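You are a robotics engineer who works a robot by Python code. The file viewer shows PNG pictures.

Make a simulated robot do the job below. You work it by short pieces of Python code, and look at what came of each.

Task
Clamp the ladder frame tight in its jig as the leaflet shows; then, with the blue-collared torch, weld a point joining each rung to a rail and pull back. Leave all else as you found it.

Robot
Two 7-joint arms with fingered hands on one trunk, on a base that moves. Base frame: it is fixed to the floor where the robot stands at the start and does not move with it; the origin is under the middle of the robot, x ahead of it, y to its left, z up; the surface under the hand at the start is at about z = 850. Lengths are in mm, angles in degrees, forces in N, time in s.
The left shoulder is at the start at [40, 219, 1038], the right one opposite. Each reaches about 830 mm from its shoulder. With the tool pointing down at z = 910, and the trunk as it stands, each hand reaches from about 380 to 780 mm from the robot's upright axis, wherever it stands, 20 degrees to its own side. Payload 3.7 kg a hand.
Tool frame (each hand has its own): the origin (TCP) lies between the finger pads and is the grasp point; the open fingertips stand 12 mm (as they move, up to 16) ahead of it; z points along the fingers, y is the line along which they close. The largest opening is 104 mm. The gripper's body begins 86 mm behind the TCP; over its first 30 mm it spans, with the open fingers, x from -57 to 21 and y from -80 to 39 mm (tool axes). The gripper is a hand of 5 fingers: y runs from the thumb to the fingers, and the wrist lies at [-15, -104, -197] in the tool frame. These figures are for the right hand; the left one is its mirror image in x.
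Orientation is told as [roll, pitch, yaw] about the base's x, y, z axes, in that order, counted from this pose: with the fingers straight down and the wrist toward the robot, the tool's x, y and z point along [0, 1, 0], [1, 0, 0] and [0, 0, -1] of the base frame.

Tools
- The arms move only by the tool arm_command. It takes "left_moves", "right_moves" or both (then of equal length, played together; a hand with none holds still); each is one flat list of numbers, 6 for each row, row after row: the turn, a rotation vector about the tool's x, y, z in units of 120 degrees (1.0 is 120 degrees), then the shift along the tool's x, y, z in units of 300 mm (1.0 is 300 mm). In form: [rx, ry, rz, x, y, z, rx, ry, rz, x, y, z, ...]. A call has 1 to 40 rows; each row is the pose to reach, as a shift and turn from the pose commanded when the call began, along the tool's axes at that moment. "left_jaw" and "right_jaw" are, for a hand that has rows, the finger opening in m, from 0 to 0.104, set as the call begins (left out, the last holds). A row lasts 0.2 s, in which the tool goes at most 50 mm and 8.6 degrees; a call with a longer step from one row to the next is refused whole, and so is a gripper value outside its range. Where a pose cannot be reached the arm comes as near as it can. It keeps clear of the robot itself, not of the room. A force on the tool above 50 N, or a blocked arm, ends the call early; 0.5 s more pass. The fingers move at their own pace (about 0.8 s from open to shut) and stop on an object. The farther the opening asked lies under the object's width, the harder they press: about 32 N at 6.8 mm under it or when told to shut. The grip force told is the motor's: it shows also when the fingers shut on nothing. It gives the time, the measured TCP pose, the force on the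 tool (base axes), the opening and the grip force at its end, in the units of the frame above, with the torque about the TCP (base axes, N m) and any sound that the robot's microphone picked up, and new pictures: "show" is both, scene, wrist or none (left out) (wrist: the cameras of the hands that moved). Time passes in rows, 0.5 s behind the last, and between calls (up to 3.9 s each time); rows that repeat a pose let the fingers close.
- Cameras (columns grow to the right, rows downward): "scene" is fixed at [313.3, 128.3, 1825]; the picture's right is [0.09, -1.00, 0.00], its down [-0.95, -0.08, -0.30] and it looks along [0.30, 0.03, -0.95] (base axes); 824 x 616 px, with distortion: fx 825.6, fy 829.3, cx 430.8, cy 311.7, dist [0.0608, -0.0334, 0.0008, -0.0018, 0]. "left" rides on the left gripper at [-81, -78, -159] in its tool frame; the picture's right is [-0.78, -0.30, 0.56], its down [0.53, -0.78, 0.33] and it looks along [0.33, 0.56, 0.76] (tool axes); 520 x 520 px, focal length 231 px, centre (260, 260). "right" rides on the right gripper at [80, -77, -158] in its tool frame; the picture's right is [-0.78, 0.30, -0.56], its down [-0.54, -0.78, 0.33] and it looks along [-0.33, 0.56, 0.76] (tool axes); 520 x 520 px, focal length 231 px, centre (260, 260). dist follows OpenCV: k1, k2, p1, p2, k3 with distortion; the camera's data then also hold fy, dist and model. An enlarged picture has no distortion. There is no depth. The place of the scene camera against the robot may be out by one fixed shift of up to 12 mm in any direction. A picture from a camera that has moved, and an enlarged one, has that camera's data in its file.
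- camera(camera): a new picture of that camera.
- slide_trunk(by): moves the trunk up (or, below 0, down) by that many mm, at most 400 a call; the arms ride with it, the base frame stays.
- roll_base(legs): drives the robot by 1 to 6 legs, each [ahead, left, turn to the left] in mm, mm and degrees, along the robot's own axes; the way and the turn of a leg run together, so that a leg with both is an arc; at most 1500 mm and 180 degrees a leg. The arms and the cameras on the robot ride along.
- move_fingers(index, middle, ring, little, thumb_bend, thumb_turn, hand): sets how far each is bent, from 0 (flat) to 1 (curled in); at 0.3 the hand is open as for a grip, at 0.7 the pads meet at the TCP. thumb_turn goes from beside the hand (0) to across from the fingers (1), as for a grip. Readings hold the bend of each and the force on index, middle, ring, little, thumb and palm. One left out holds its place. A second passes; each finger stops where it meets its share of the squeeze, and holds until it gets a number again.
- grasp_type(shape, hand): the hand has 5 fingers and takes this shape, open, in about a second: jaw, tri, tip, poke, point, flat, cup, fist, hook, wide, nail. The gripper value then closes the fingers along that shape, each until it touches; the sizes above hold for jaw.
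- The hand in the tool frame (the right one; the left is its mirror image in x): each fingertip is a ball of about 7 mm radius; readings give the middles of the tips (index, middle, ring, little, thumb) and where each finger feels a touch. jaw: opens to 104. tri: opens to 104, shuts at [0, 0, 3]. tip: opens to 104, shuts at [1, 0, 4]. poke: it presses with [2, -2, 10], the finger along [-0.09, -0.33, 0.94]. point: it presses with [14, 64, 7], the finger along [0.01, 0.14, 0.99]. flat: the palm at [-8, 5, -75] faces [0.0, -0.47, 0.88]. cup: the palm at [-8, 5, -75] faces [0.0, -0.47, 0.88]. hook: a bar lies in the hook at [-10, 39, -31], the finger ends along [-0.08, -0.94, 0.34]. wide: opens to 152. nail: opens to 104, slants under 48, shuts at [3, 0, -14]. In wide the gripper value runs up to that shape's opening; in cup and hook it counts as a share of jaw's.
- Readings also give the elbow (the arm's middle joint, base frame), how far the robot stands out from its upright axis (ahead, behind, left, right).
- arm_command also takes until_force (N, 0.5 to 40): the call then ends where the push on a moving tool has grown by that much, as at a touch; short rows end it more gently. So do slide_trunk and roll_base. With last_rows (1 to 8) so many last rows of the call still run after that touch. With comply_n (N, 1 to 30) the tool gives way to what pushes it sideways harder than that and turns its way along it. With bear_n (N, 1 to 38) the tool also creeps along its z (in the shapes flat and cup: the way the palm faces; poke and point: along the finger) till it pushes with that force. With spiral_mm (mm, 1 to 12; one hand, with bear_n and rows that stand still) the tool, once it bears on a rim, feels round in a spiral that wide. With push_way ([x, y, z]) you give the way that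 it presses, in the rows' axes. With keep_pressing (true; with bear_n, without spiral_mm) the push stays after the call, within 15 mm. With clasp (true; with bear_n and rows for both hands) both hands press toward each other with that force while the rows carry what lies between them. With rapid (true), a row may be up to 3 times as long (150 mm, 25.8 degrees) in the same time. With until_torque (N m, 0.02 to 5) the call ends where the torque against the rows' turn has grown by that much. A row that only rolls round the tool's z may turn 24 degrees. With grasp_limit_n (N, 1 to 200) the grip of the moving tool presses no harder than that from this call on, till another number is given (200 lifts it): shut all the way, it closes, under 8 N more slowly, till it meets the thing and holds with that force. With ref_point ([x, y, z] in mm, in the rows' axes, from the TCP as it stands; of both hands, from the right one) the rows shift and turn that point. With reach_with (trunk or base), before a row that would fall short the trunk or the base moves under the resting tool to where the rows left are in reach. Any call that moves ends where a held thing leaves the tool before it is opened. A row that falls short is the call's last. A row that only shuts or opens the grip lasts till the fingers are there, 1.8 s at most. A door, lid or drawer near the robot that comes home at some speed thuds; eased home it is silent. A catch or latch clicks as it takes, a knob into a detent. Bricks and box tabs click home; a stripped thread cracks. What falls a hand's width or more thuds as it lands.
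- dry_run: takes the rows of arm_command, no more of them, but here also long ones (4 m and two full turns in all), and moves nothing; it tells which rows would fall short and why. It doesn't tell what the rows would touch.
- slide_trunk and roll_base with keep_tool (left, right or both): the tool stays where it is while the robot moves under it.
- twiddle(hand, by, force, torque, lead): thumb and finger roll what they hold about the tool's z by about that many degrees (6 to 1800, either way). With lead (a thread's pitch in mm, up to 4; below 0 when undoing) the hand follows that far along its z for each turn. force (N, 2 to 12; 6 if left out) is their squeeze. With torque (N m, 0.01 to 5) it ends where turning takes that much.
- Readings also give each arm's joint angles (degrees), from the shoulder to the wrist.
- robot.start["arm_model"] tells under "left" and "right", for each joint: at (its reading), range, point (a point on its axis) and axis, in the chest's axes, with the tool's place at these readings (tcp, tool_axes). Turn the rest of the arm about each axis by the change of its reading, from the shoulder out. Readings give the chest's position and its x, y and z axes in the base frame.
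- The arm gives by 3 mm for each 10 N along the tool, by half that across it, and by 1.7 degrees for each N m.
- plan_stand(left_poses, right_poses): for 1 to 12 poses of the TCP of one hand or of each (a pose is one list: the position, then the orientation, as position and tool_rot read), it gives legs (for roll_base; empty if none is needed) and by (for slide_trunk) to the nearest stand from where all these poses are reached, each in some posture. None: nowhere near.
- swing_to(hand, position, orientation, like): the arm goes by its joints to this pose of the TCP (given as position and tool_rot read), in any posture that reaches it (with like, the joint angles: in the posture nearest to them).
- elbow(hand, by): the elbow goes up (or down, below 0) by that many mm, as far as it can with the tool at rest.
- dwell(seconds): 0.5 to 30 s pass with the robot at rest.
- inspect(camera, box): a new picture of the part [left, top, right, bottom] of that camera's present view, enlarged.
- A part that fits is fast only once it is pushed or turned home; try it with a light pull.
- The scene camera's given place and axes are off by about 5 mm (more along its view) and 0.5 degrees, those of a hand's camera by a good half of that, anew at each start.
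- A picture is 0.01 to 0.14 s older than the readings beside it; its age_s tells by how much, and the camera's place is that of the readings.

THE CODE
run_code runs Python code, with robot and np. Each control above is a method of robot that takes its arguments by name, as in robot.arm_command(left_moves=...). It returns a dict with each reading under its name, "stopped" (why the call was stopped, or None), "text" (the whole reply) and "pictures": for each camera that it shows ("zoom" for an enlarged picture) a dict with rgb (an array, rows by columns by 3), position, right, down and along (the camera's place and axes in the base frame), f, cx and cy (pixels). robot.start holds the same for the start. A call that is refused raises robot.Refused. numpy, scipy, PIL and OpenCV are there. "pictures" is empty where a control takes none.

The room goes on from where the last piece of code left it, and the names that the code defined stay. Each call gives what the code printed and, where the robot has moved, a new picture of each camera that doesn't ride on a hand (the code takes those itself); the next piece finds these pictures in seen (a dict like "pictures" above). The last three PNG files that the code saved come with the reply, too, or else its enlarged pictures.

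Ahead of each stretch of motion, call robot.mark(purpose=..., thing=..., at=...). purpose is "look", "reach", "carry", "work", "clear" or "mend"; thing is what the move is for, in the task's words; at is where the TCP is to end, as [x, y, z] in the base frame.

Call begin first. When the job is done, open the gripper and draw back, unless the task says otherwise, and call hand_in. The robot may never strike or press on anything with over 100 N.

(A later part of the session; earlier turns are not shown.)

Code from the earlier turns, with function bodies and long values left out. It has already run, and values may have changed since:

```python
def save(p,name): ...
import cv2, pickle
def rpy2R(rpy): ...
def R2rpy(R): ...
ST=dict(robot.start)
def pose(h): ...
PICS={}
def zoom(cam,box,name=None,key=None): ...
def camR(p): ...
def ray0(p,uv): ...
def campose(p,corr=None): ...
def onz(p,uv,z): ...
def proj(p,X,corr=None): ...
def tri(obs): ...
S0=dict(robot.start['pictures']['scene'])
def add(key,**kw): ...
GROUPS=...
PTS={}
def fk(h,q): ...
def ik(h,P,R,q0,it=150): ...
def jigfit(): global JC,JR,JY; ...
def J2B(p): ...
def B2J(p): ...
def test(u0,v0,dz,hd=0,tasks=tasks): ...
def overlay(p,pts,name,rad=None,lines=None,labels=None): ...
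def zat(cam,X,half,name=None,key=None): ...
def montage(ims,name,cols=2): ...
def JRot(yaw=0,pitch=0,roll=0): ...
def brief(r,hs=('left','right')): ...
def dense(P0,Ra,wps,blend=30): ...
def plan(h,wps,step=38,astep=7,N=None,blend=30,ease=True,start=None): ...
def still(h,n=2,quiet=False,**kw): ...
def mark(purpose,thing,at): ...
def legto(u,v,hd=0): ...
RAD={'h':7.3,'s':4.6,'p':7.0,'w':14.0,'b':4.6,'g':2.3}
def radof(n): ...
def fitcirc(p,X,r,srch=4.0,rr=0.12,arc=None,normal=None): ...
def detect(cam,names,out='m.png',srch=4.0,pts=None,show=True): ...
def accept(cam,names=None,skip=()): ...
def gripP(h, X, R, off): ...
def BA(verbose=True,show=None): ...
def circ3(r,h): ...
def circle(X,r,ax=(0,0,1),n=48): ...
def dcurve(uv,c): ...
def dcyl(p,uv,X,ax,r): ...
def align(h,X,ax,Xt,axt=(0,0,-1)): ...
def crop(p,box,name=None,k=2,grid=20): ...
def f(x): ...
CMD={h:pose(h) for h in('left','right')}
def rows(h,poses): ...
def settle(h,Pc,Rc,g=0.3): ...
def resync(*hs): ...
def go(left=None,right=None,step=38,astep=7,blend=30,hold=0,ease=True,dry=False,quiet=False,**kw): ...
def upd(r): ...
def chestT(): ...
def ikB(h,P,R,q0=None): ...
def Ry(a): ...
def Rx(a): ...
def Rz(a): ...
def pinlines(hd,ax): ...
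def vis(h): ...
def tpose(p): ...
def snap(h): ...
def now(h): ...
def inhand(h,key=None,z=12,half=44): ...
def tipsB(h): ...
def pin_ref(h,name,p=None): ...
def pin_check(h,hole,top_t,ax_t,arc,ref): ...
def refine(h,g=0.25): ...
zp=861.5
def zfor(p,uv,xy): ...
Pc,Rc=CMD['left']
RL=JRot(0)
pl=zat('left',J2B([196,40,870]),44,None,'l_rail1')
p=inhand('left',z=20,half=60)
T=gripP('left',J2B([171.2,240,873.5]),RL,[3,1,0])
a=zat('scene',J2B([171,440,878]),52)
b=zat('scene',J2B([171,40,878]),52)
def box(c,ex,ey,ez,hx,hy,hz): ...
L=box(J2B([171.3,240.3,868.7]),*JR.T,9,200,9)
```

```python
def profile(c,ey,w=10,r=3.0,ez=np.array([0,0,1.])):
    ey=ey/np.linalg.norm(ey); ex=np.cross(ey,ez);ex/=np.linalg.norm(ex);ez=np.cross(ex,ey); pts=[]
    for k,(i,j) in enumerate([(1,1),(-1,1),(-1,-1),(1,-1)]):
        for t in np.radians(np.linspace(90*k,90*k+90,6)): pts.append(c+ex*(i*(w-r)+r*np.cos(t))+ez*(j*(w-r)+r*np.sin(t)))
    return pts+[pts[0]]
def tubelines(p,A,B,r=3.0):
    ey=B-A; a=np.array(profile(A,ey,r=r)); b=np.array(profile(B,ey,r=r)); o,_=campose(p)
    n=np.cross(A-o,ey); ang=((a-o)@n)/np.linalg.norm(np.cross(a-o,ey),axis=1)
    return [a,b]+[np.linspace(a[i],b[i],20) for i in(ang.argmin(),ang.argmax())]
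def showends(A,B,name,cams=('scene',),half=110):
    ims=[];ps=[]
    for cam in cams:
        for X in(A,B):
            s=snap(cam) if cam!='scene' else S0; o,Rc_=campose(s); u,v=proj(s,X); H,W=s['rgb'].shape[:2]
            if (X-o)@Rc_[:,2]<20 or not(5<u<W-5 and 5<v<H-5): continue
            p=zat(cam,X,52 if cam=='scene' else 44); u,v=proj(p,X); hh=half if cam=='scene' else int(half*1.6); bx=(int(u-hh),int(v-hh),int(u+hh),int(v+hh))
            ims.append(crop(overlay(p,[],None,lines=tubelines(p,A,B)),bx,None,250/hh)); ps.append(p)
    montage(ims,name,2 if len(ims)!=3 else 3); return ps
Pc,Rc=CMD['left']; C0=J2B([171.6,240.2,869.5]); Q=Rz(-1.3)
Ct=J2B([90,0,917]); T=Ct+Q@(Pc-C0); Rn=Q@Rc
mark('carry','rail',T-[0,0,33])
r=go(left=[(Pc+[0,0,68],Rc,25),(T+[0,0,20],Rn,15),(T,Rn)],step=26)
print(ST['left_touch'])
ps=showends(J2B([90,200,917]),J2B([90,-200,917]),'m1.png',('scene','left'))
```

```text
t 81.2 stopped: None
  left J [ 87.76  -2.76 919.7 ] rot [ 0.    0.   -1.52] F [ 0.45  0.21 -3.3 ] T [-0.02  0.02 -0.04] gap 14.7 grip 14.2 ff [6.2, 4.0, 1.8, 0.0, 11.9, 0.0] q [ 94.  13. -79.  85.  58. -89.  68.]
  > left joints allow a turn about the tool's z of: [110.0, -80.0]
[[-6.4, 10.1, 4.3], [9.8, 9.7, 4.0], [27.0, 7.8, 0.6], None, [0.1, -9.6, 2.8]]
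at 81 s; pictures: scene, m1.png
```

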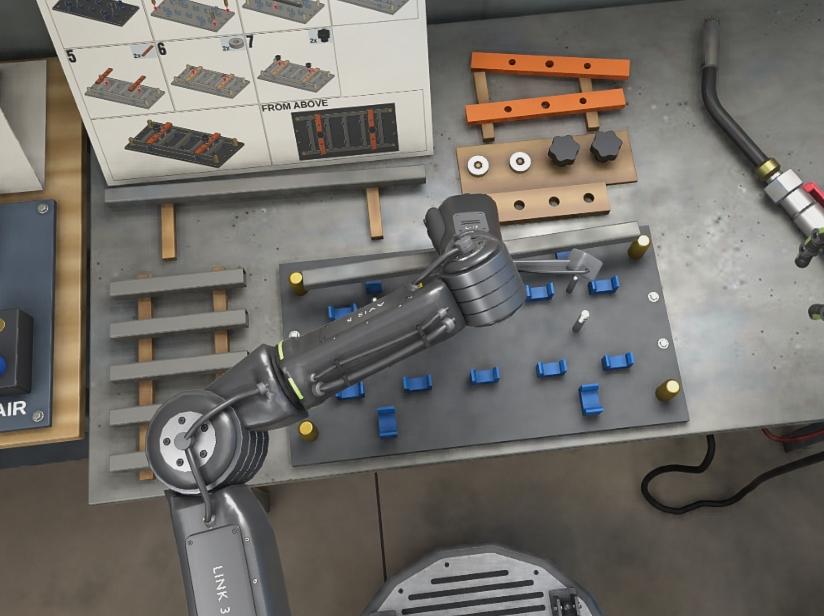

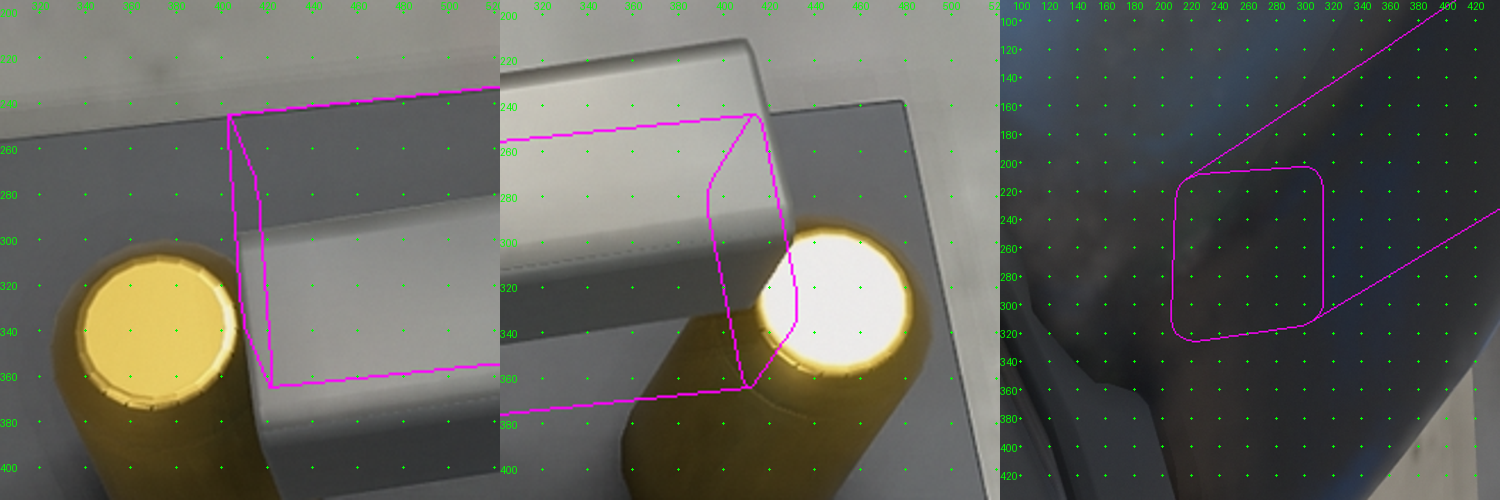

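```python
def fitend(p,uv,A,B,z=None):
    # uv: far top silhouette corner of the tube's end; gives the end's centre
    a=np.array(profile(A,B-A if B[1]!=A[1] else B-A)); q=proj(p,a); i=q[:,1].argmin()
    X=onz(p,uv,a[i][2]); return A+(X-a[i])
A0,B0=J2B([90,200,916]),J2B([90,-200,916])
A1=fitend(ps[0],(407,297),A0,B0);B1=fitend(ps[1],(410,211),B0,A0); print(B2J(A1),B2J(B1))
def square(h,A,B,Ct,dirt):
    Pc,Rc=CMD[h]; d=A-B; th=np.degrees(np.arctan2(d[0]*dirt[1]-d[1]*dirt[0],d[:2]@dirt[:2])); Q=Rz(th); C=(A+B)/2
    print('turn',round(th,2),'shift',JR.T@(Ct-C)); return Ct+Q@(Pc-C),Q@Rc
T,Rn=square('left',A1,B1,J2B([90,0,913]),JR[:,1])
go(left=[(T,Rn)],step=5,astep=1.2)
print(ST['left_touch'])
ps=showends(J2B([90,200,913]),J2B([90,-200,913]),'m1.png')
```

```text
[ 79.43 200.28 916.  ] [  97.65 -201.03  916.  ]
turn -2.6 shift [ 1.46  0.37 -3.  ]
t 82.6 stopped: None
  left J [ 88.89  -2.28 916.8 ] rot [ 0.1  -0.1  -4.02] F [-0.64  0.34 -4.1 ] T [-0.02  0.    0.  ] gap 14.7 grip 13.9 ff [6.2, 3.9, 1.9, 0.0, 12.1, 0.1] q [ 94.  13. -79.  85.  58. -87.  65.]
  > left joints allow a turn about the tool's z of: [110.0, -80.0]
[[-7.0, 10.6, 4.2], [10.5, 9.3, 3.7], [27.2, 8.7, -0.1], None, [0.7, -10.3, 2.6]]
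at 83 s; pictures: scene, m1.png
```

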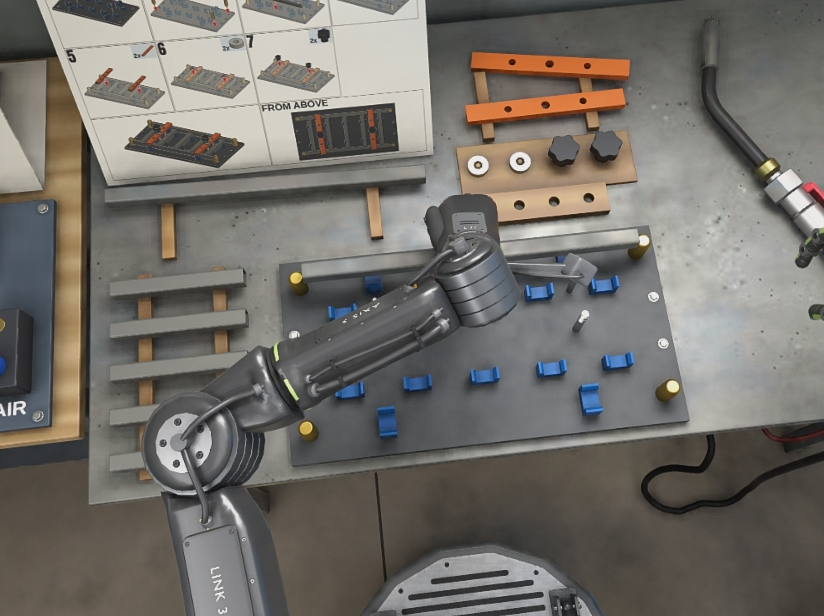

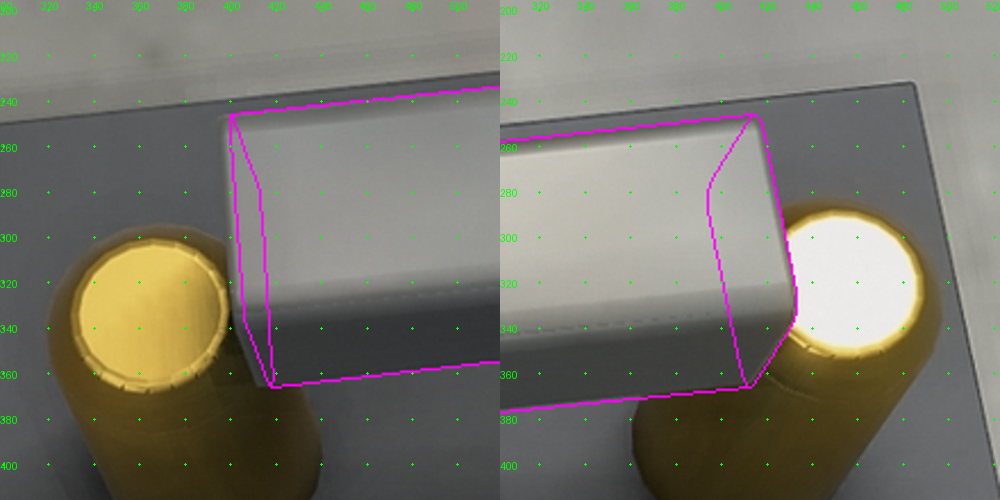

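```python
Pc,Rc=CMD['left']; T=Pc+JR@[0,-0.6,0]
r=go(left=[(T-[0,0,1.5],Rc,0.5),(T-[0,0,36],Rc)],step=4,ease=False,until_force=9)
print(ST['left_touch'],B2J(now('left')[0]))
ps=showends(J2B([90,200.5,883.2]),J2B([90,-200.5,883.2]),'m1.png')
```

```text
t 84.9 stopped: None
  left J [ 88.84  -3.49 883.9 ] rot [ 0.   -0.4  -3.92] F [1.91 0.32 2.8 ] T [-0.05 -0.02 -0.01] gap 14.8 grip 14.3 ff [7.1, 4.3, 2.4, 0.0, 12.0, 0.0] q [ 90.  14. -81.  86.  55. -85.  67.]
  > left joints allow a turn about the tool's z of: [110.0, -90.0]
[[-5.7, 9.9, 4.1], [10.0, 8.8, 4.0], [27.0, 7.6, 0.0], None, [0.2, -9.9, 3.5]] [ 88.6   -3.97 884.49]
at 85 s; pictures: scene, m1.png
```

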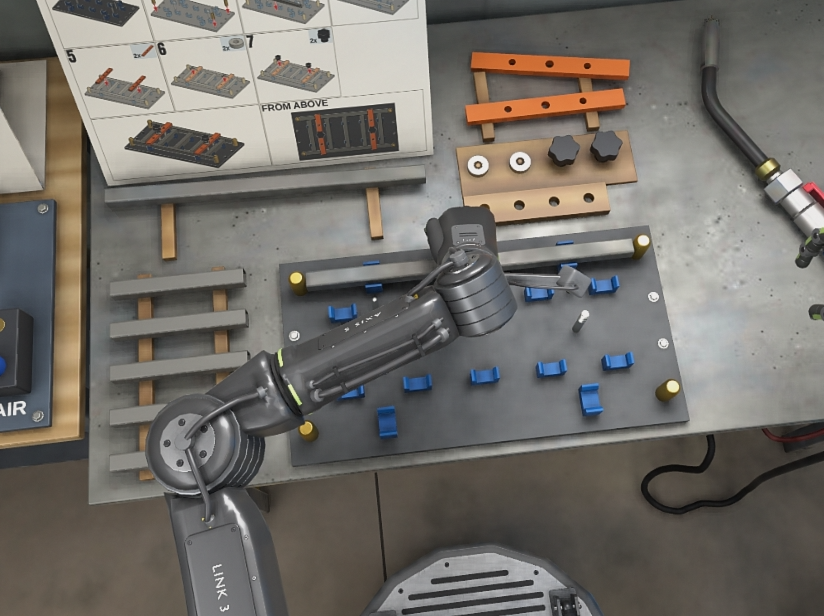

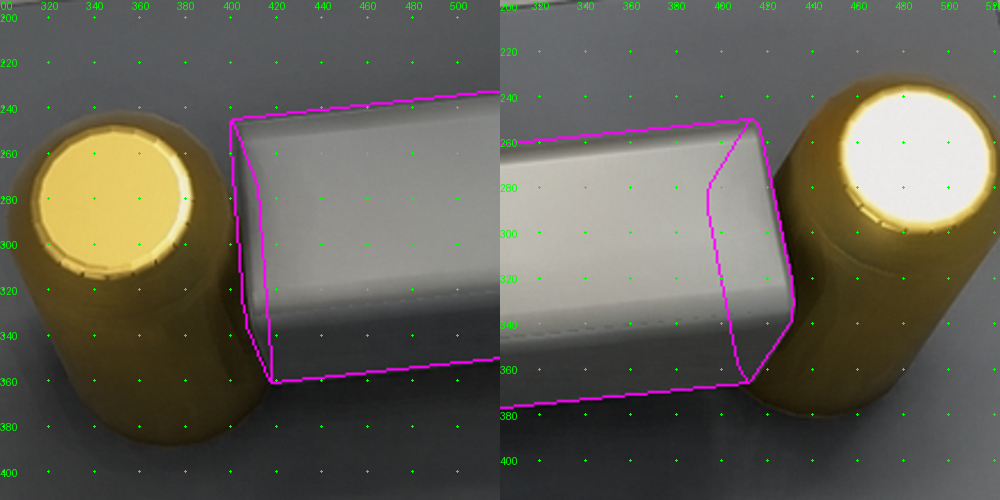

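```python
Pc,Rc=CMD['left']
mark('clear','rail',Pc+[0,0,45])
still('left',1,left_jaw=0.033,quiet=True); refine('left')
RL=JRot(-3.7); C0=J2B([223,240.2,869.5]); T=gripP('left',C0+[0,0,3.5],RL,[3,0,0])
mark('reach','rail',T)
go(left=[(Pc+[0,0,55],Rc,25),(T+JR@[-4,0,62],RL,25),(T+[0,0,18],RL,5),(T,RL)],step=32); refine('left')
r=still('left',2,left_jaw=0.012,grasp_limit_n=25)
print(ST['left_touch'])
ps=showends(J2B([223,440.2,869.5]),J2B([223,40.2,869.5]),'m1.png')
```

```text
t 90.6 stopped: None
  left J [223.7  236.67 872.  ] rot [ 0.2   0.1  -4.12] F [-0.9   0.09  0.6 ] T [-0.01 -0.06  0.02] gap 34.5 grip 0.0 ff [0.0, 1.1, 0.0, 0.0, 0.0, 0.0] q [ 88.  29. -75.  56.  66. -66.  24.]
  > left joints allow a turn about the tool's z of: [40.0, -70.0]
t 92.2 stopped: None
  left J [223.62 237.3  871.5 ] rot [ 0.1   0.1  -4.22] F [0.36 1.25 0.5 ] T [-0.04 -0.04 -0.06] gap 15.9 grip 20.9 ff [12.5, 4.6, 3.9, 0.1, 20.7, 0.0] q [ 88.  29. -75.  56.  66. -66.  24.]
  > left joints allow a turn about the tool's z of: [40.0, -70.0]
[[-6.0, 11.0, 4.0], [10.9, 10.5, 2.0], [26.8, 9.6, 0.8], None, [-0.3, -8.9, 2.0]]
at 92 s; pictures: scene, m1.png
```

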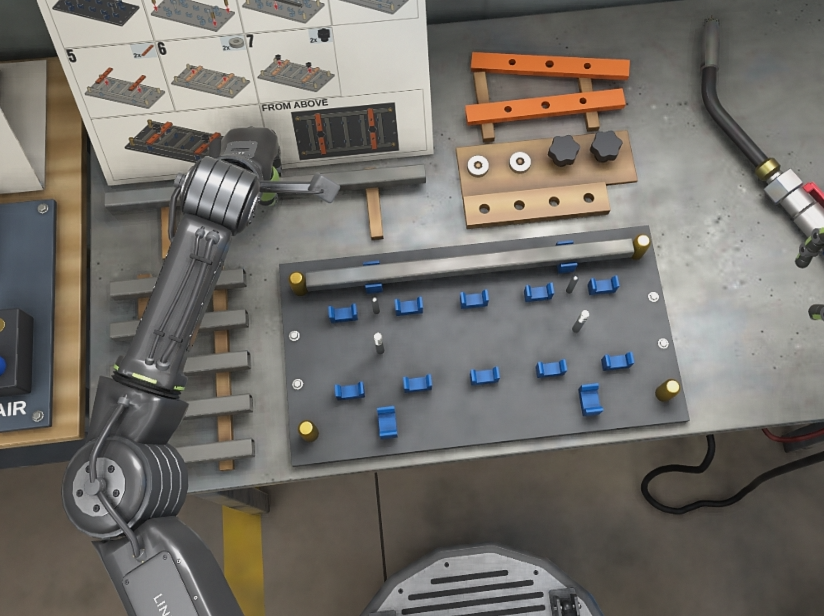

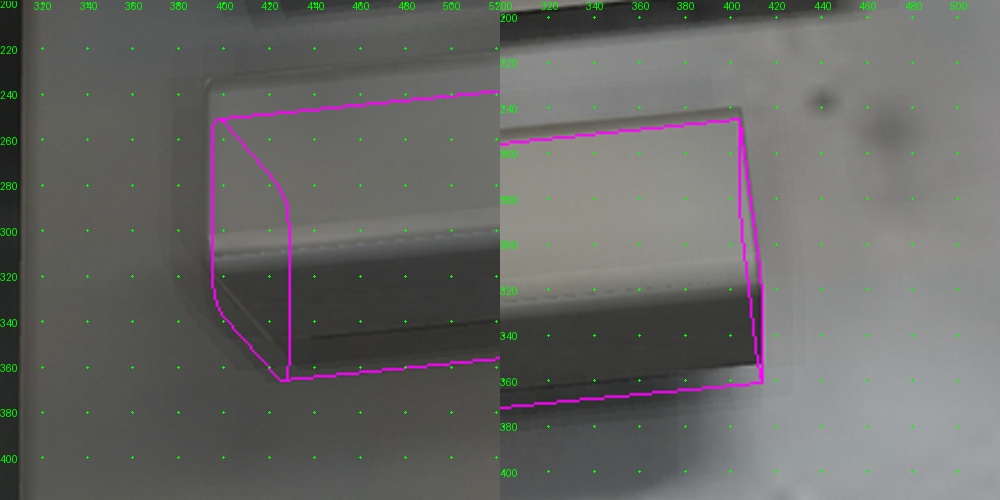

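```python
Pc,Rc=CMD['left']; C0=J2B([225.3,240.4,869.5]); Q=Rz(0.3)
Ct=J2B([-90,0,915]); T=Ct+Q@(Pc-C0); Rn=Q@Rc
W=[(Pc+JR@[-5,0,40],Rc,20),(Pc+JR@[-30,-20,88],Rc,25),(T+JR@[0,0,42],Rn,22),(T,Rn)]
go(left=W,dry=True)
mark('carry','rail',T-[0,0,32])
r=go(left=W,step=30)
print(ST['left_touch'])
ps=showends(J2B([-90,200.3,915]),J2B([-90,-200.3,915]),'m1.png')
s1=snap('scene'); d=np.abs(s1['rgb'].astype(float)-S0['rgb'].astype(float)).mean(2); print('leaflet diff',d[5:150,100:420].mean(), cv2.phaseCorrelate(S0['rgb'][5:150,100:420,1].astype(np.float32),s1['rgb'][5:150,100:420,1].astype(np.float32)))
```

```text
15 rows; every row is in reach
left fingertips at the last pose, as now bent (base frame): [[506.0, 62.0, 914.0], [503.0, 77.0, 915.0], [500.0, 94.0, 917.0], [497.0, 109.0, 931.0], [476.0, 61.0, 916.0]]
t 96.6 stopped: None
  left J [-92.58  -3.84 916.9 ] rot [ 0.2   0.   -3.62] F [ 0.36  0.23 -3.2 ] T [ 0.02 -0.05  0.  ] gap 15.9 grip 19.2 ff [10.2, 2.5, 3.1, 0.1, 15.6, 0.0] q [106.  17. -86. 122.  71. -96. 100.]
  > left joints allow a turn about the tool's z of: [240.0, -110.0]
[[-6.0, 10.6, 4.3], [9.6, 9.6, 3.1], [26.8, 8.0, -0.2], None, [0.0, -8.9, 1.9]]
leaflet diff 4.832449712643679 ((0.11148055348911612, -0.35916905951624756), 0.9823228812217712)
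at 97 s; pictures: scene, m1.png
```

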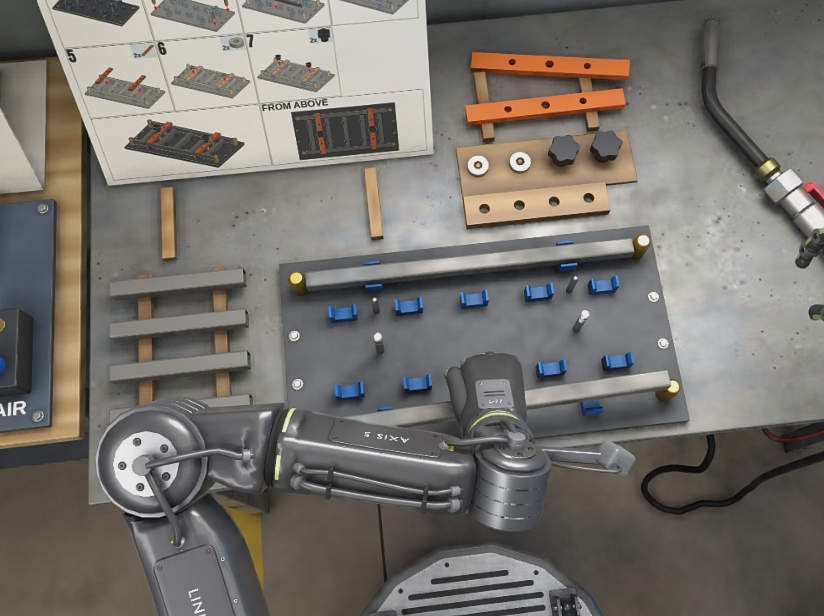

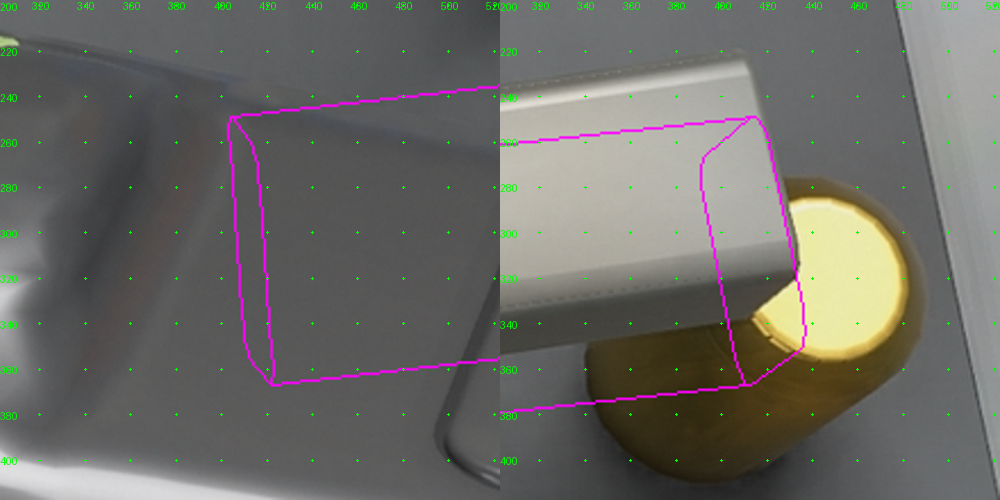

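```python
A0,B0=J2B([-90,200.3,914]),J2B([-90,-200.3,914])
B1=fitend(ps[1],(411,219),B0,A0); print(B2J(B1))
p=zat('scene',J2B([-90,70,920]),52); crop(overlay(p,[],None,lines=tubelines(p,A0,B0)),(150,180,650,430),'m1.png',2.4)
p2=zat('left',J2B([-90,-110,914]),80); overlay(p2,[],'m2.png',lines=[[J2B([u,v,924]) for v in np.linspace(-200,0,10)] for u in(-99,-81)])
```

```text
[ -83.87 -201.    914.  ]
at 97 s; pictures: m1.png, m2.png
```

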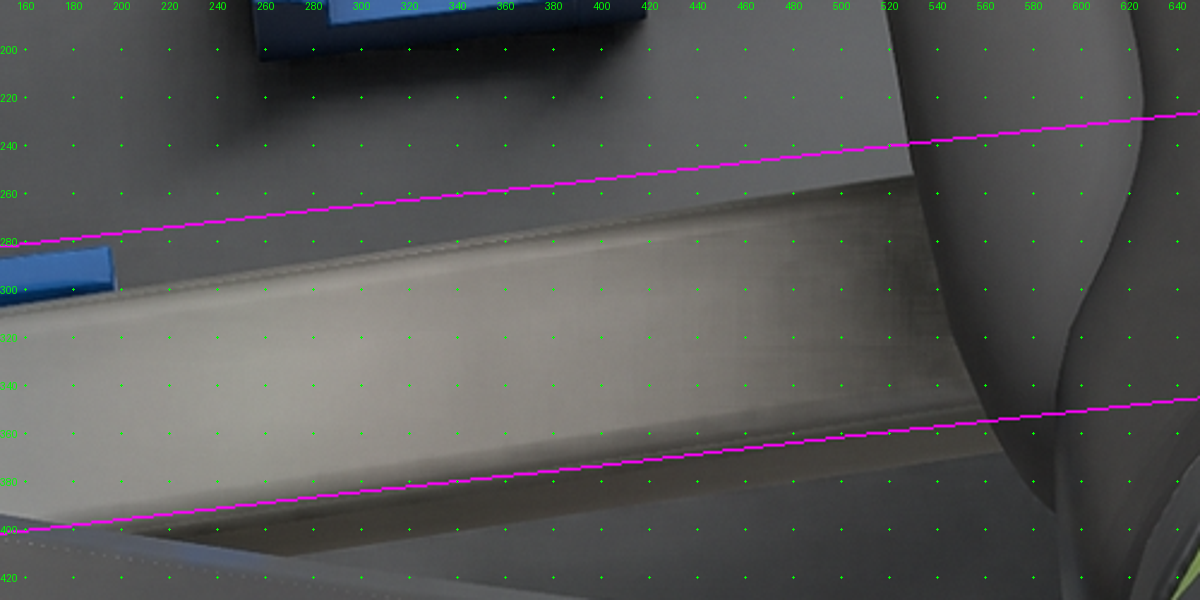

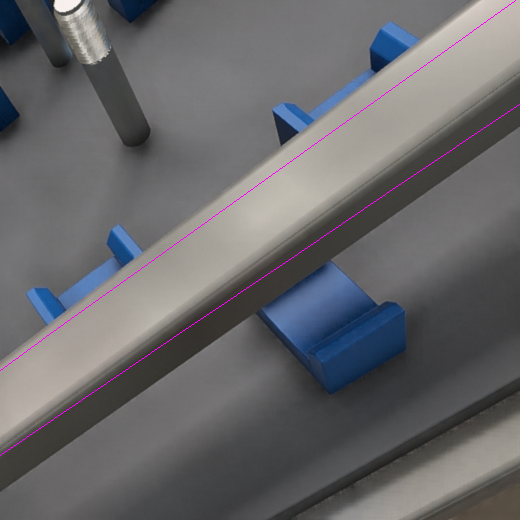

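```python
A1=J2B([-97.75,199.4,914])
T,Rn=square('left',A1,B1,J2B([-90,0,912.5]),JR[:,1])
go(left=[(T,Rn)],step=5,astep=1.2)
A0,B0=J2B([-90,200.3,912.5]),J2B([-90,-200.3,912.5])
ps=showends(A0,B0,'m1.png')
p=zat('scene',J2B([-90,70,920]),52); crop(overlay(p,[],None,lines=tubelines(p,A0,B0)),(150,180,650,430),'m2.png',2)
```

```text
turn -1.99 shift [ 0.81  0.8  -1.5 ]
t 97.7 stopped: None
  left J [-91.93  -3.15 915.8 ] rot [ 0.    0.2  -5.52] F [-0.41  0.49 -3.  ] T [ 0.02 -0.    0.03] gap 15.6 grip 17.0 ff [8.6, 2.0, 2.6, 0.1, 13.2, 0.0] q [105.  18. -86. 122.  71. -95.  98.]
  > left joints allow a turn about the tool's z of: [240.0, -110.0]
at 98 s; pictures: scene, m1.png, m2.png
```

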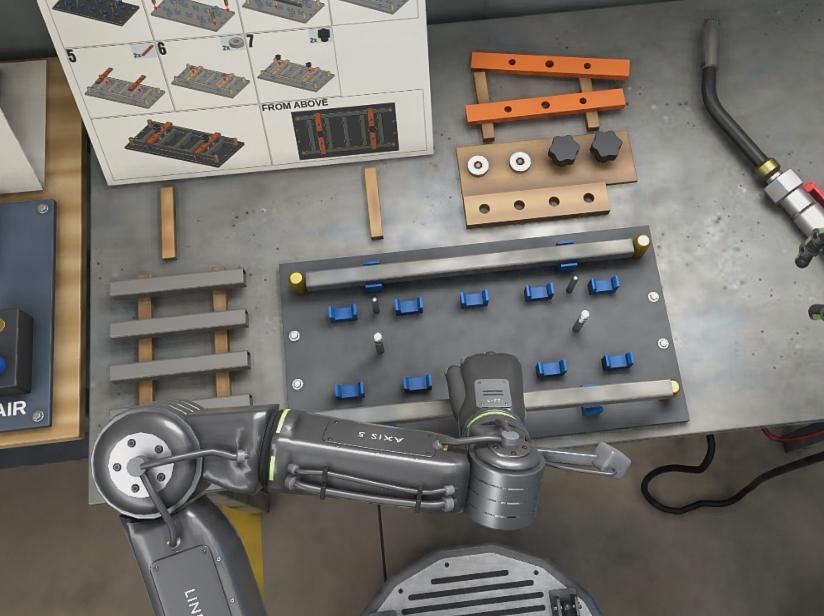

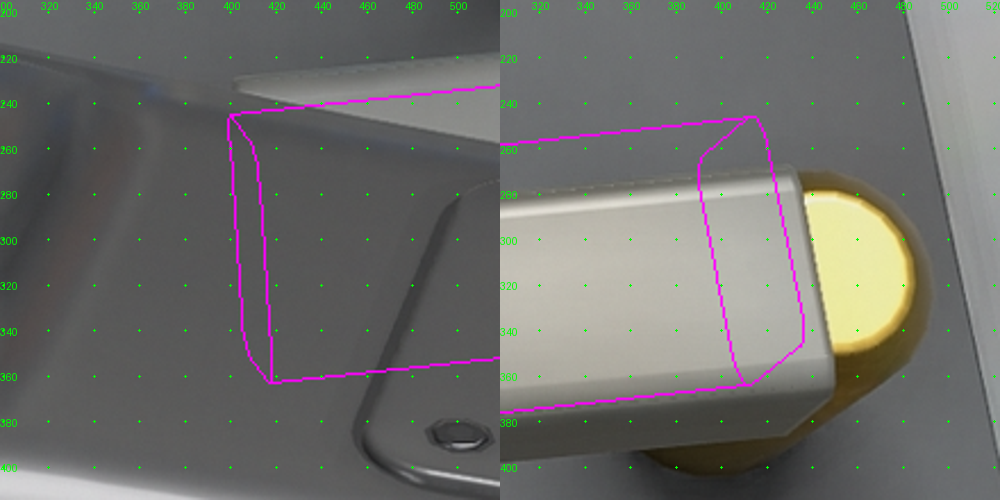

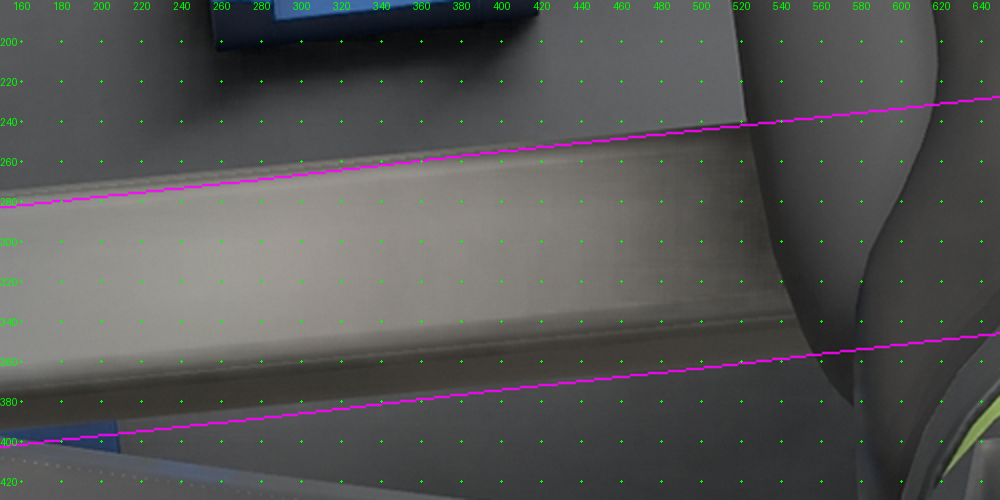

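```python
A0,B0=J2B([-90,200.3,912.5]),J2B([-90,-200.3,912.5])
ps=showends(A0,B0,'m1.png')
A1=fitend(ps[0],(402,228),A0,B0);B1=fitend(ps[1],(430,267),B0,A0); print(B2J(A1),B2J(B1))
ims=[];pp=[]
for v in(-35,-165):
    p=zat('left',J2B([-90,v,914]),44); pp.append(p); ims.append(crop(overlay(p,[],None,lines=tubelines(p,A1,B1)),(60,60,460,460),None,1.6))
montage(ims,'m2.png')
```

```text
[-86.66 199.74 912.5 ] [ -94.29 -202.44  912.5 ]
at 98 s; pictures: m1.png, m2.png
```

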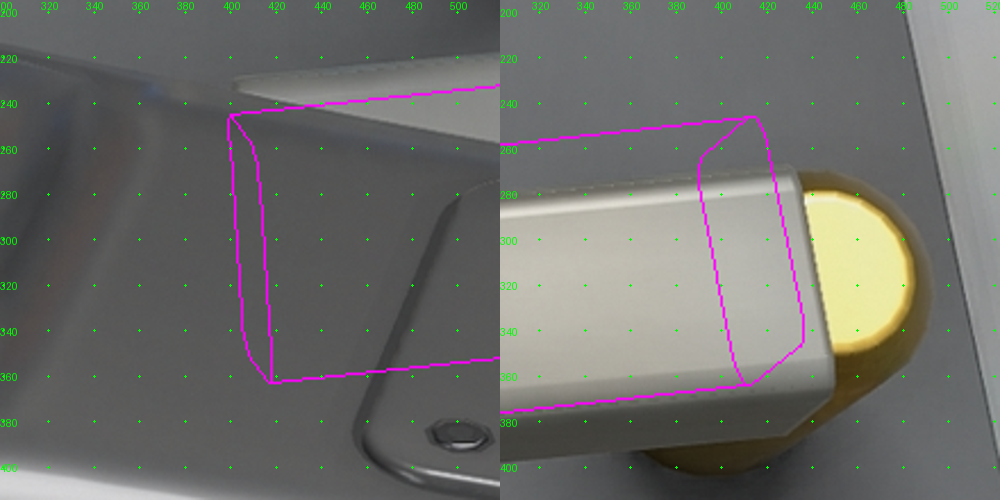

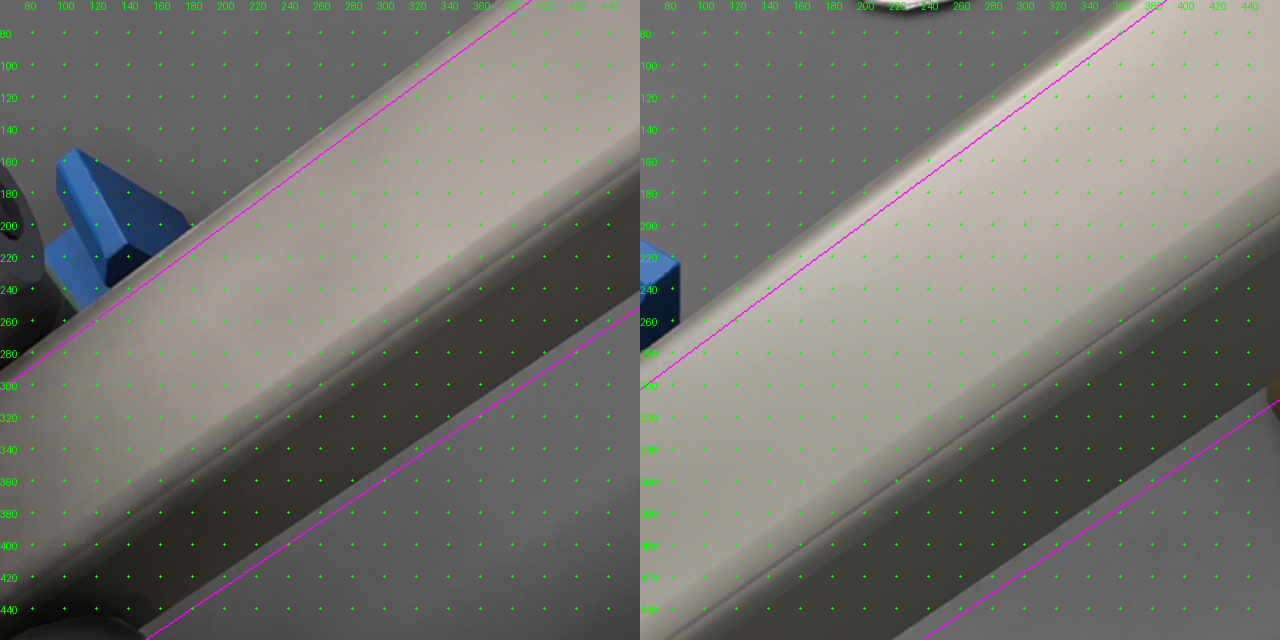

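```python
A1=J2B([-86.9,199.9,912.5]);B1=J2B([-94.6,-201.1,912.5])
T,Rn=square('left',A1,B1,J2B([-90,0,912.0]),JR[:,1])
r=go(left=[(T,Rn,0.3),(T-[0,0,35],Rn)],step=4,astep=0.6,ease=False,until_force=9)
print(ST['left_touch'],B2J(now('left')[0]))
ps=showends(J2B([-90,200.3,883.2]),J2B([-90,-200.3,883.2]),'m1.png')
```

```text
turn 1.1 shift [ 0.75  0.6  -0.5 ]
t 100.4 stopped: None
  left J [-90.97  -3.46 883.4 ] rot [ 0.2   0.2  -4.62] F [-0.79  1.6   5.1 ] T [-0.01  0.01  0.  ] gap 15.9 grip 17.4 ff [9.8, 2.1, 2.8, 0.0, 15.4, 0.1] q [102.  17. -90. 123.  66. -94. 101.]
  > left joints allow a turn about the tool's z of: [250.0, -110.0]
[[-7.4, 11.7, 3.3], [11.3, 9.8, 3.8], [27.3, 8.0, 0.2], None, [0.3, -10.3, 1.7]] [-90.71  -3.17 883.24]
at 100 s; pictures: scene, m1.png
```

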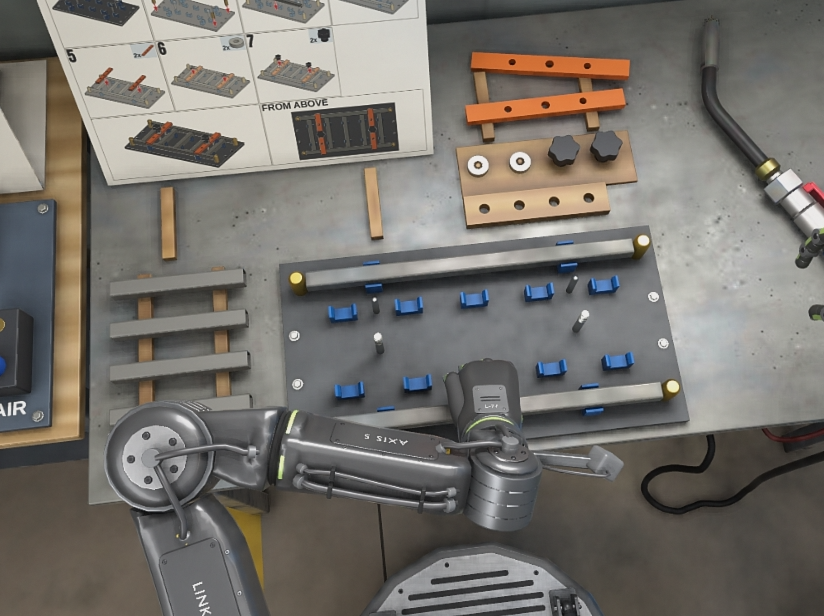

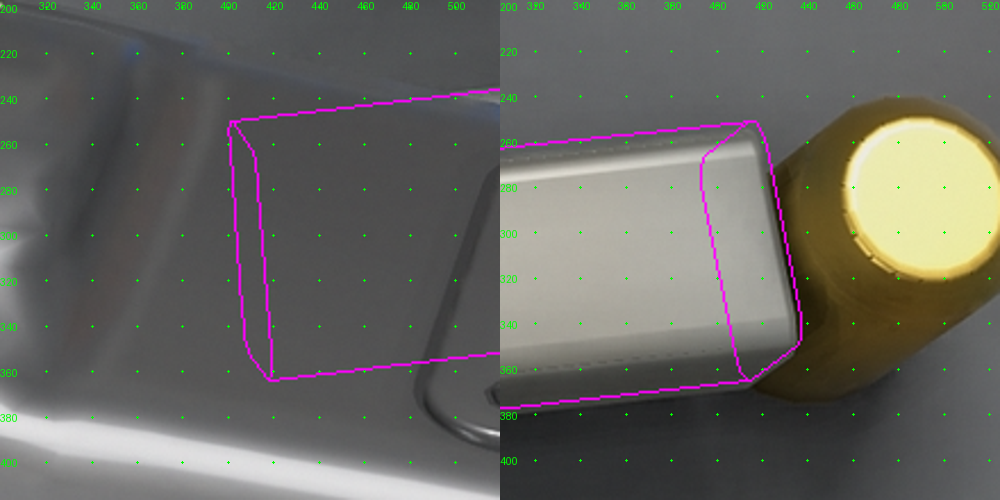

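```python
for v,yaw,u in[(160,86,20),(-80,86,20),(80,-94,-20),(-160,-94,-20),(0,-94,-20),(0,86,20)]:
    print(v,yaw,ikB('left',J2B([u,v,887]),JRot(yaw),[80,45,-60,100,58,-80,45+(yaw*0.8)]),ikB('left',J2B([u,v,955]),JRot(yaw),[80,45,-60,100,58,-80,45+(yaw*0.8)])[:3])
for u in(109,-47,-99): print(u,ikB('left',J2B([u,333,873]),JRot(-4),[80,45,-60,100,58,-80,45]))
A=zoom('scene',[95,255,275,390],'m1.png','S2a')
```

```text
160 86 (array([ 119.,   14., -121.,   87.,  101., -102.,  147.]), np.float64(0.0), 13, array([-157.68,  290.37, 1170.35])) (array([ 127.,   12., -122.,   83.,  107., -105.,  141.]), np.float64(0.0), 10)
-80 86 (array([ 103.,  -23., -108.,   30.,   94., -115.,  138.]), np.float64(64.6), 0, array([-157.78,   90.69, 1089.18])) (array([ 112.,  -23., -114.,   23.,  102., -115.,  131.]), np.float64(92.4), 0)
80 -94 (array([ 81.,  36., -67.,  94., 106., -78., -37.]), np.float64(0.0), 37, array([-170.62,  403.16,  996.02])) (array([ 90.,  34., -67.,  91., 112., -83., -35.]), np.float64(0.0), 32)
-160 -94 (array([ 87.,  -2., -74.,  68.,  97., -70., -26.]), np.float64(0.0), 21, array([-120.07,  201.08, 1016.55])) (array([ 95.,  -4., -71.,  64., 102., -75., -26.]), np.float64(0.0), 19)
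0 -94 (array([ 82.,  24., -69.,  90., 101., -75., -30.]), np.float64(0.0), 40, array([-140.64,  344.37,  997.81])) (array([ 91.,  23., -68.,  86., 107., -80., -28.]), np.float64(0.0), 35)
0 86 (array([ 112.,  -13., -115.,   59.,  106., -109.,  147.]), np.float64(0.0), 6, array([-149.87,  145.06, 1136.33])) (array([ 119.,  -14., -116.,   54.,  110., -114.,  141.]), np.float64(0.0), 1)
109 (array([ 81.,  57., -69.,  90.,  68., -70.,  28.]), np.float64(0.0), 45, array([-248.33,  487.  , 1005.92]))
-47 (array([ 70.,  81., -60., 126.,  70., -72.,  42.]), np.float64(0.0), 18, array([-369.79,  542.22, 1016.33]))
-99 (array([ 62.,  91., -52., 136.,  72., -69.,  45.]), np.float64(0.0), 8, array([-419.57,  549.  , 1034.28]))
at 100 s; pictures: m1.png
```

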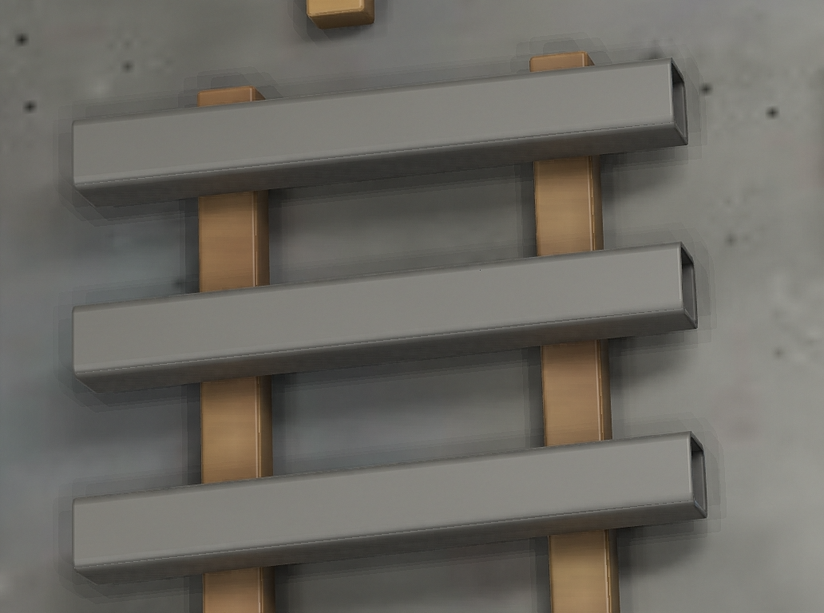

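```python
def ends(p,a,b,A0,B0,p2=None):
    A=fitend(p,a,A0,B0);B=fitend(p2 or p,b,B0,A0); print('ends',B2J(A),B2J(B),np.linalg.norm(A-B).round(1)); return A,B
RG=[]
for u,a,b in[(109,(73,122),(671,58)),(57,(73,308),(681,243)),(5,(74,499),(691,432))]:
    RG.append(ends(PICS['S2a'],a,b,J2B([u,432,871.5]),J2B([u,273,871.5])))
def pick_rung(AB,xoff,via):
    A,B=AB; C=(A+B)/2; d=JR.T@(A-B); yaw=np.degrees(np.arctan2(-d[0],d[1]))
    R=JRot(yaw-4.0); T=gripP('left',C+[0,0,4.2],R,[xoff,0.2-0.07*xoff,0])
    mark('reach','rung',T)
    go(left=via+[(T+[0,0,70],R,28),(T+[0,0,18],R,5),(T,R)],step=38,quiet=True); refine('left')
    r=still('left',2,left_jaw=0.012,grasp_limit_n=25); print(ST['left_touch'])
    return C,yaw
Pc,Rc=CMD['left']
mark('clear','rail',Pc+[0,0,55])
still('left',1,left_jaw=0.032,quiet=True); refine('left')
C0,yaw0=pick_rung(RG[0],21,[(Pc+[0,0,75],Rc,28)])
ps=showends(*RG[0],'m1.png')
```

```text
ends [107.23 434.74 871.5 ] [107.75 276.15 871.5 ] 158.6
ends [ 55.25 434.77 871.5 ] [ 55.38 276.01 871.5 ] 158.8
ends [  3.48 434.55 871.5 ] [  3.52 275.92 871.5 ] 158.6
t 107.5 stopped: None
  left J [108.68 334.92 874.7 ] rot [-0.1   0.   -3.72] F [-0.05  1.24 -0.4 ] T [-0.01 -0.01  0.02] gap 16.1 grip 21.3 ff [13.0, 5.0, 2.7, 0.0, 20.4, 0.0] q [ 93.  58. -85.  90.  73. -64.  31.]
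  > left joints allow a turn about the tool's z of: [90.0, -130.0]
[[-6.9, 11.7, 3.2], [10.3, 9.7, 3.1], [27.2, 6.7, 0.3], None, [-1.2, -9.7, 1.4]]
at 108 s; pictures: scene, m1.png
```

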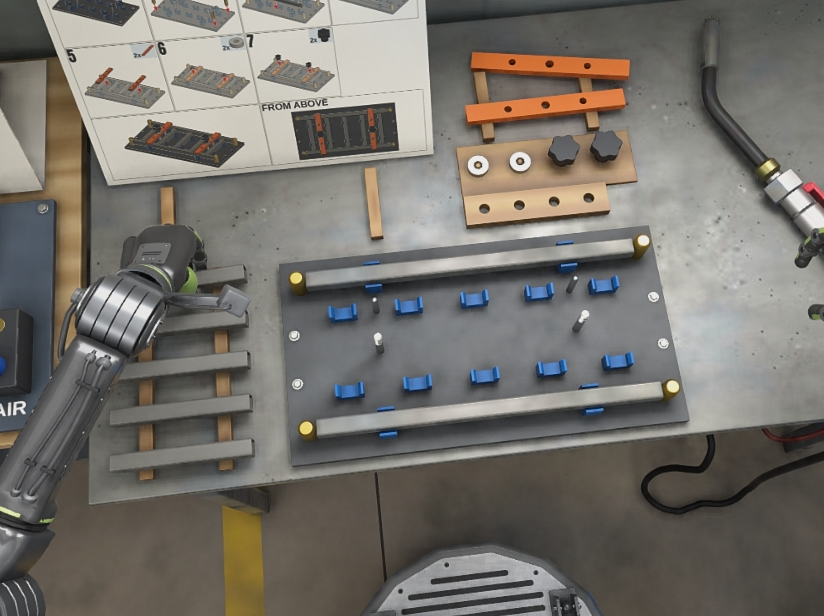

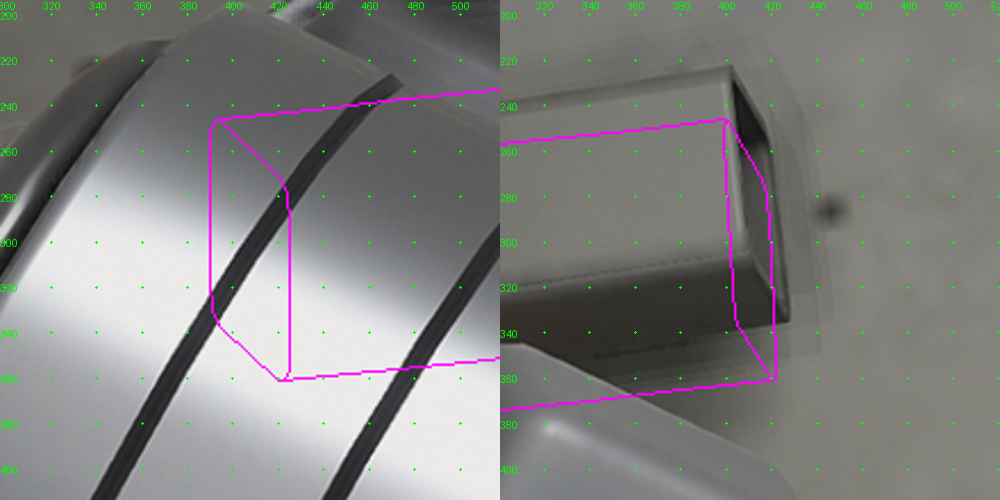

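```python
def carry_rung(v,sgn,inyaw,xoff,C0,zh=910,dry=False):
    Pc,Rc=CMD['left']; R=JRot(sgn*90-inyaw); T=gripP('left',J2B([0,v,zh+3.5]),R,[xoff,0.7-np.tan(np.radians(inyaw))*xoff,0])
    W=[(Pc+[0,0,88],Rc,35),(T+[0,0,48],R,24),(T,R)]
    if dry: return go(left=W,dry=True)
    mark('carry','rung',T-[0,0,zh-883])
    r=go(left=W,step=38,astep=8); print(ST['left_touch'])
carry_rung(-160,-1,8,21,C0)
ps=showends(J2B([-79.4,-160.4,910]),J2B([79.4,-160.4,910]),'m1.png',('scene','left'))
```

```text
t 112.8 stopped: None
  left J [ -22.33 -160.24  913.6 ] rot [  0.1   -0.3  -98.12] F [-0.14 -0.18 -0.2 ] T [0.01 0.04 0.  ] gap 16.2 grip 21.3 ff [10.8, 4.4, 2.7, 0.1, 18.0, 0.0] q [ 98.  -1. -86.  66. 115. -65. -34.]
  > left joints allow a turn about the tool's z of: [40.0, -100.0]
[[-6.6, 10.8, 4.4], [11.1, 9.2, 2.9], [27.4, 8.1, -0.1], None, [0.5, -10.0, 1.5]]
at 113 s; pictures: scene, m1.png
```

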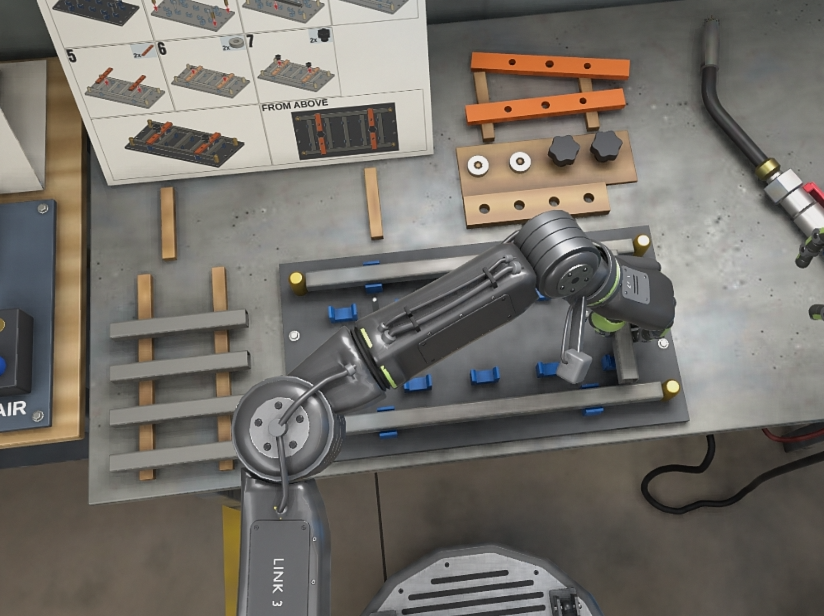

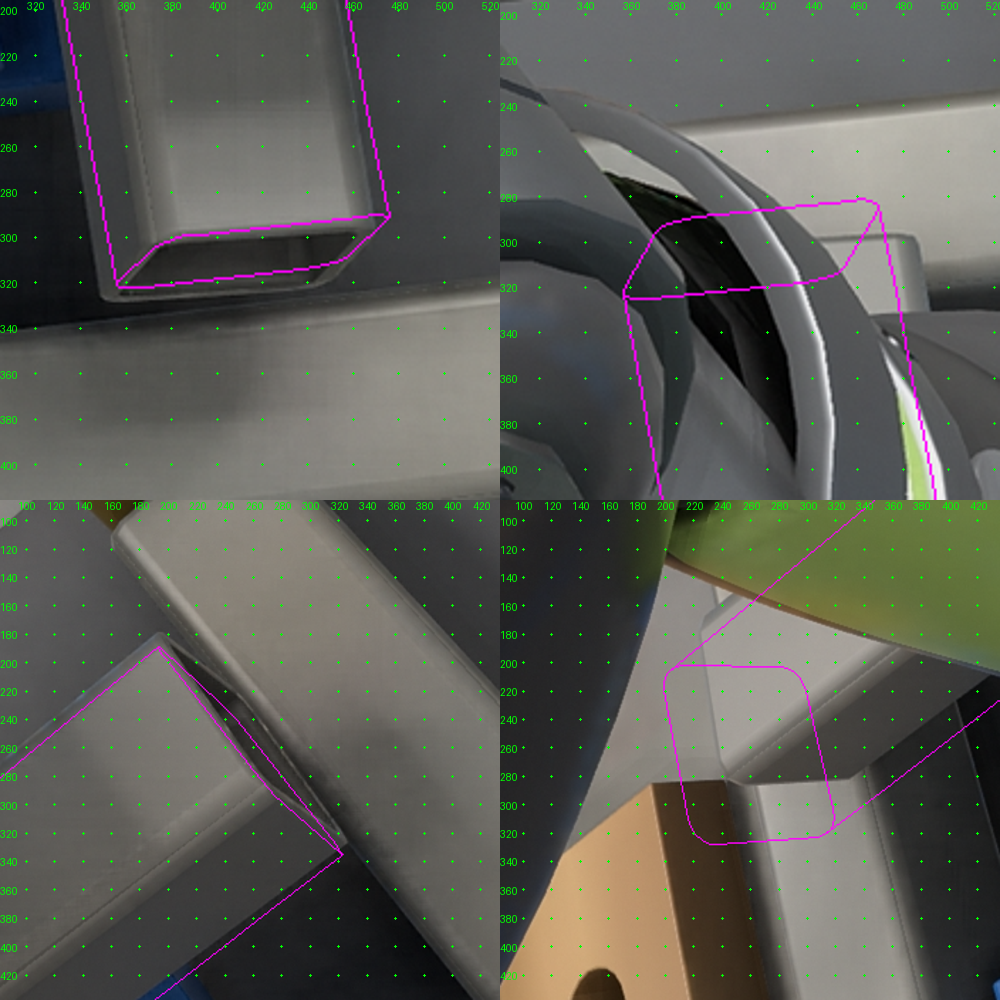

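```python
for n,hn in dict(pRR='hRR',pFR='hFR',pRL='hRL',pFL='hFL').items(): PTS[n]=PTS[hn]+[0,0,40]
GROUPS.append(['pRR','pFR','pRL','pFL'])
RAD['g']=2.0
FIX=['pRR','pFR','pRL','pFL','studL','studR','w1','w2','bn1','bn2','bn3']
a=detect('scene',['pRR','pFR','pRL','pFL'],None); b=detect('left',FIX,None); c=detect('right',FIX,None); montage(a+b+c,'m1.png',6)
save(snap('left'),'m2.png'); save(snap('right'),'m3.png')
```

```text
at 113 s; pictures: m1.png, m2.png, m3.png
```

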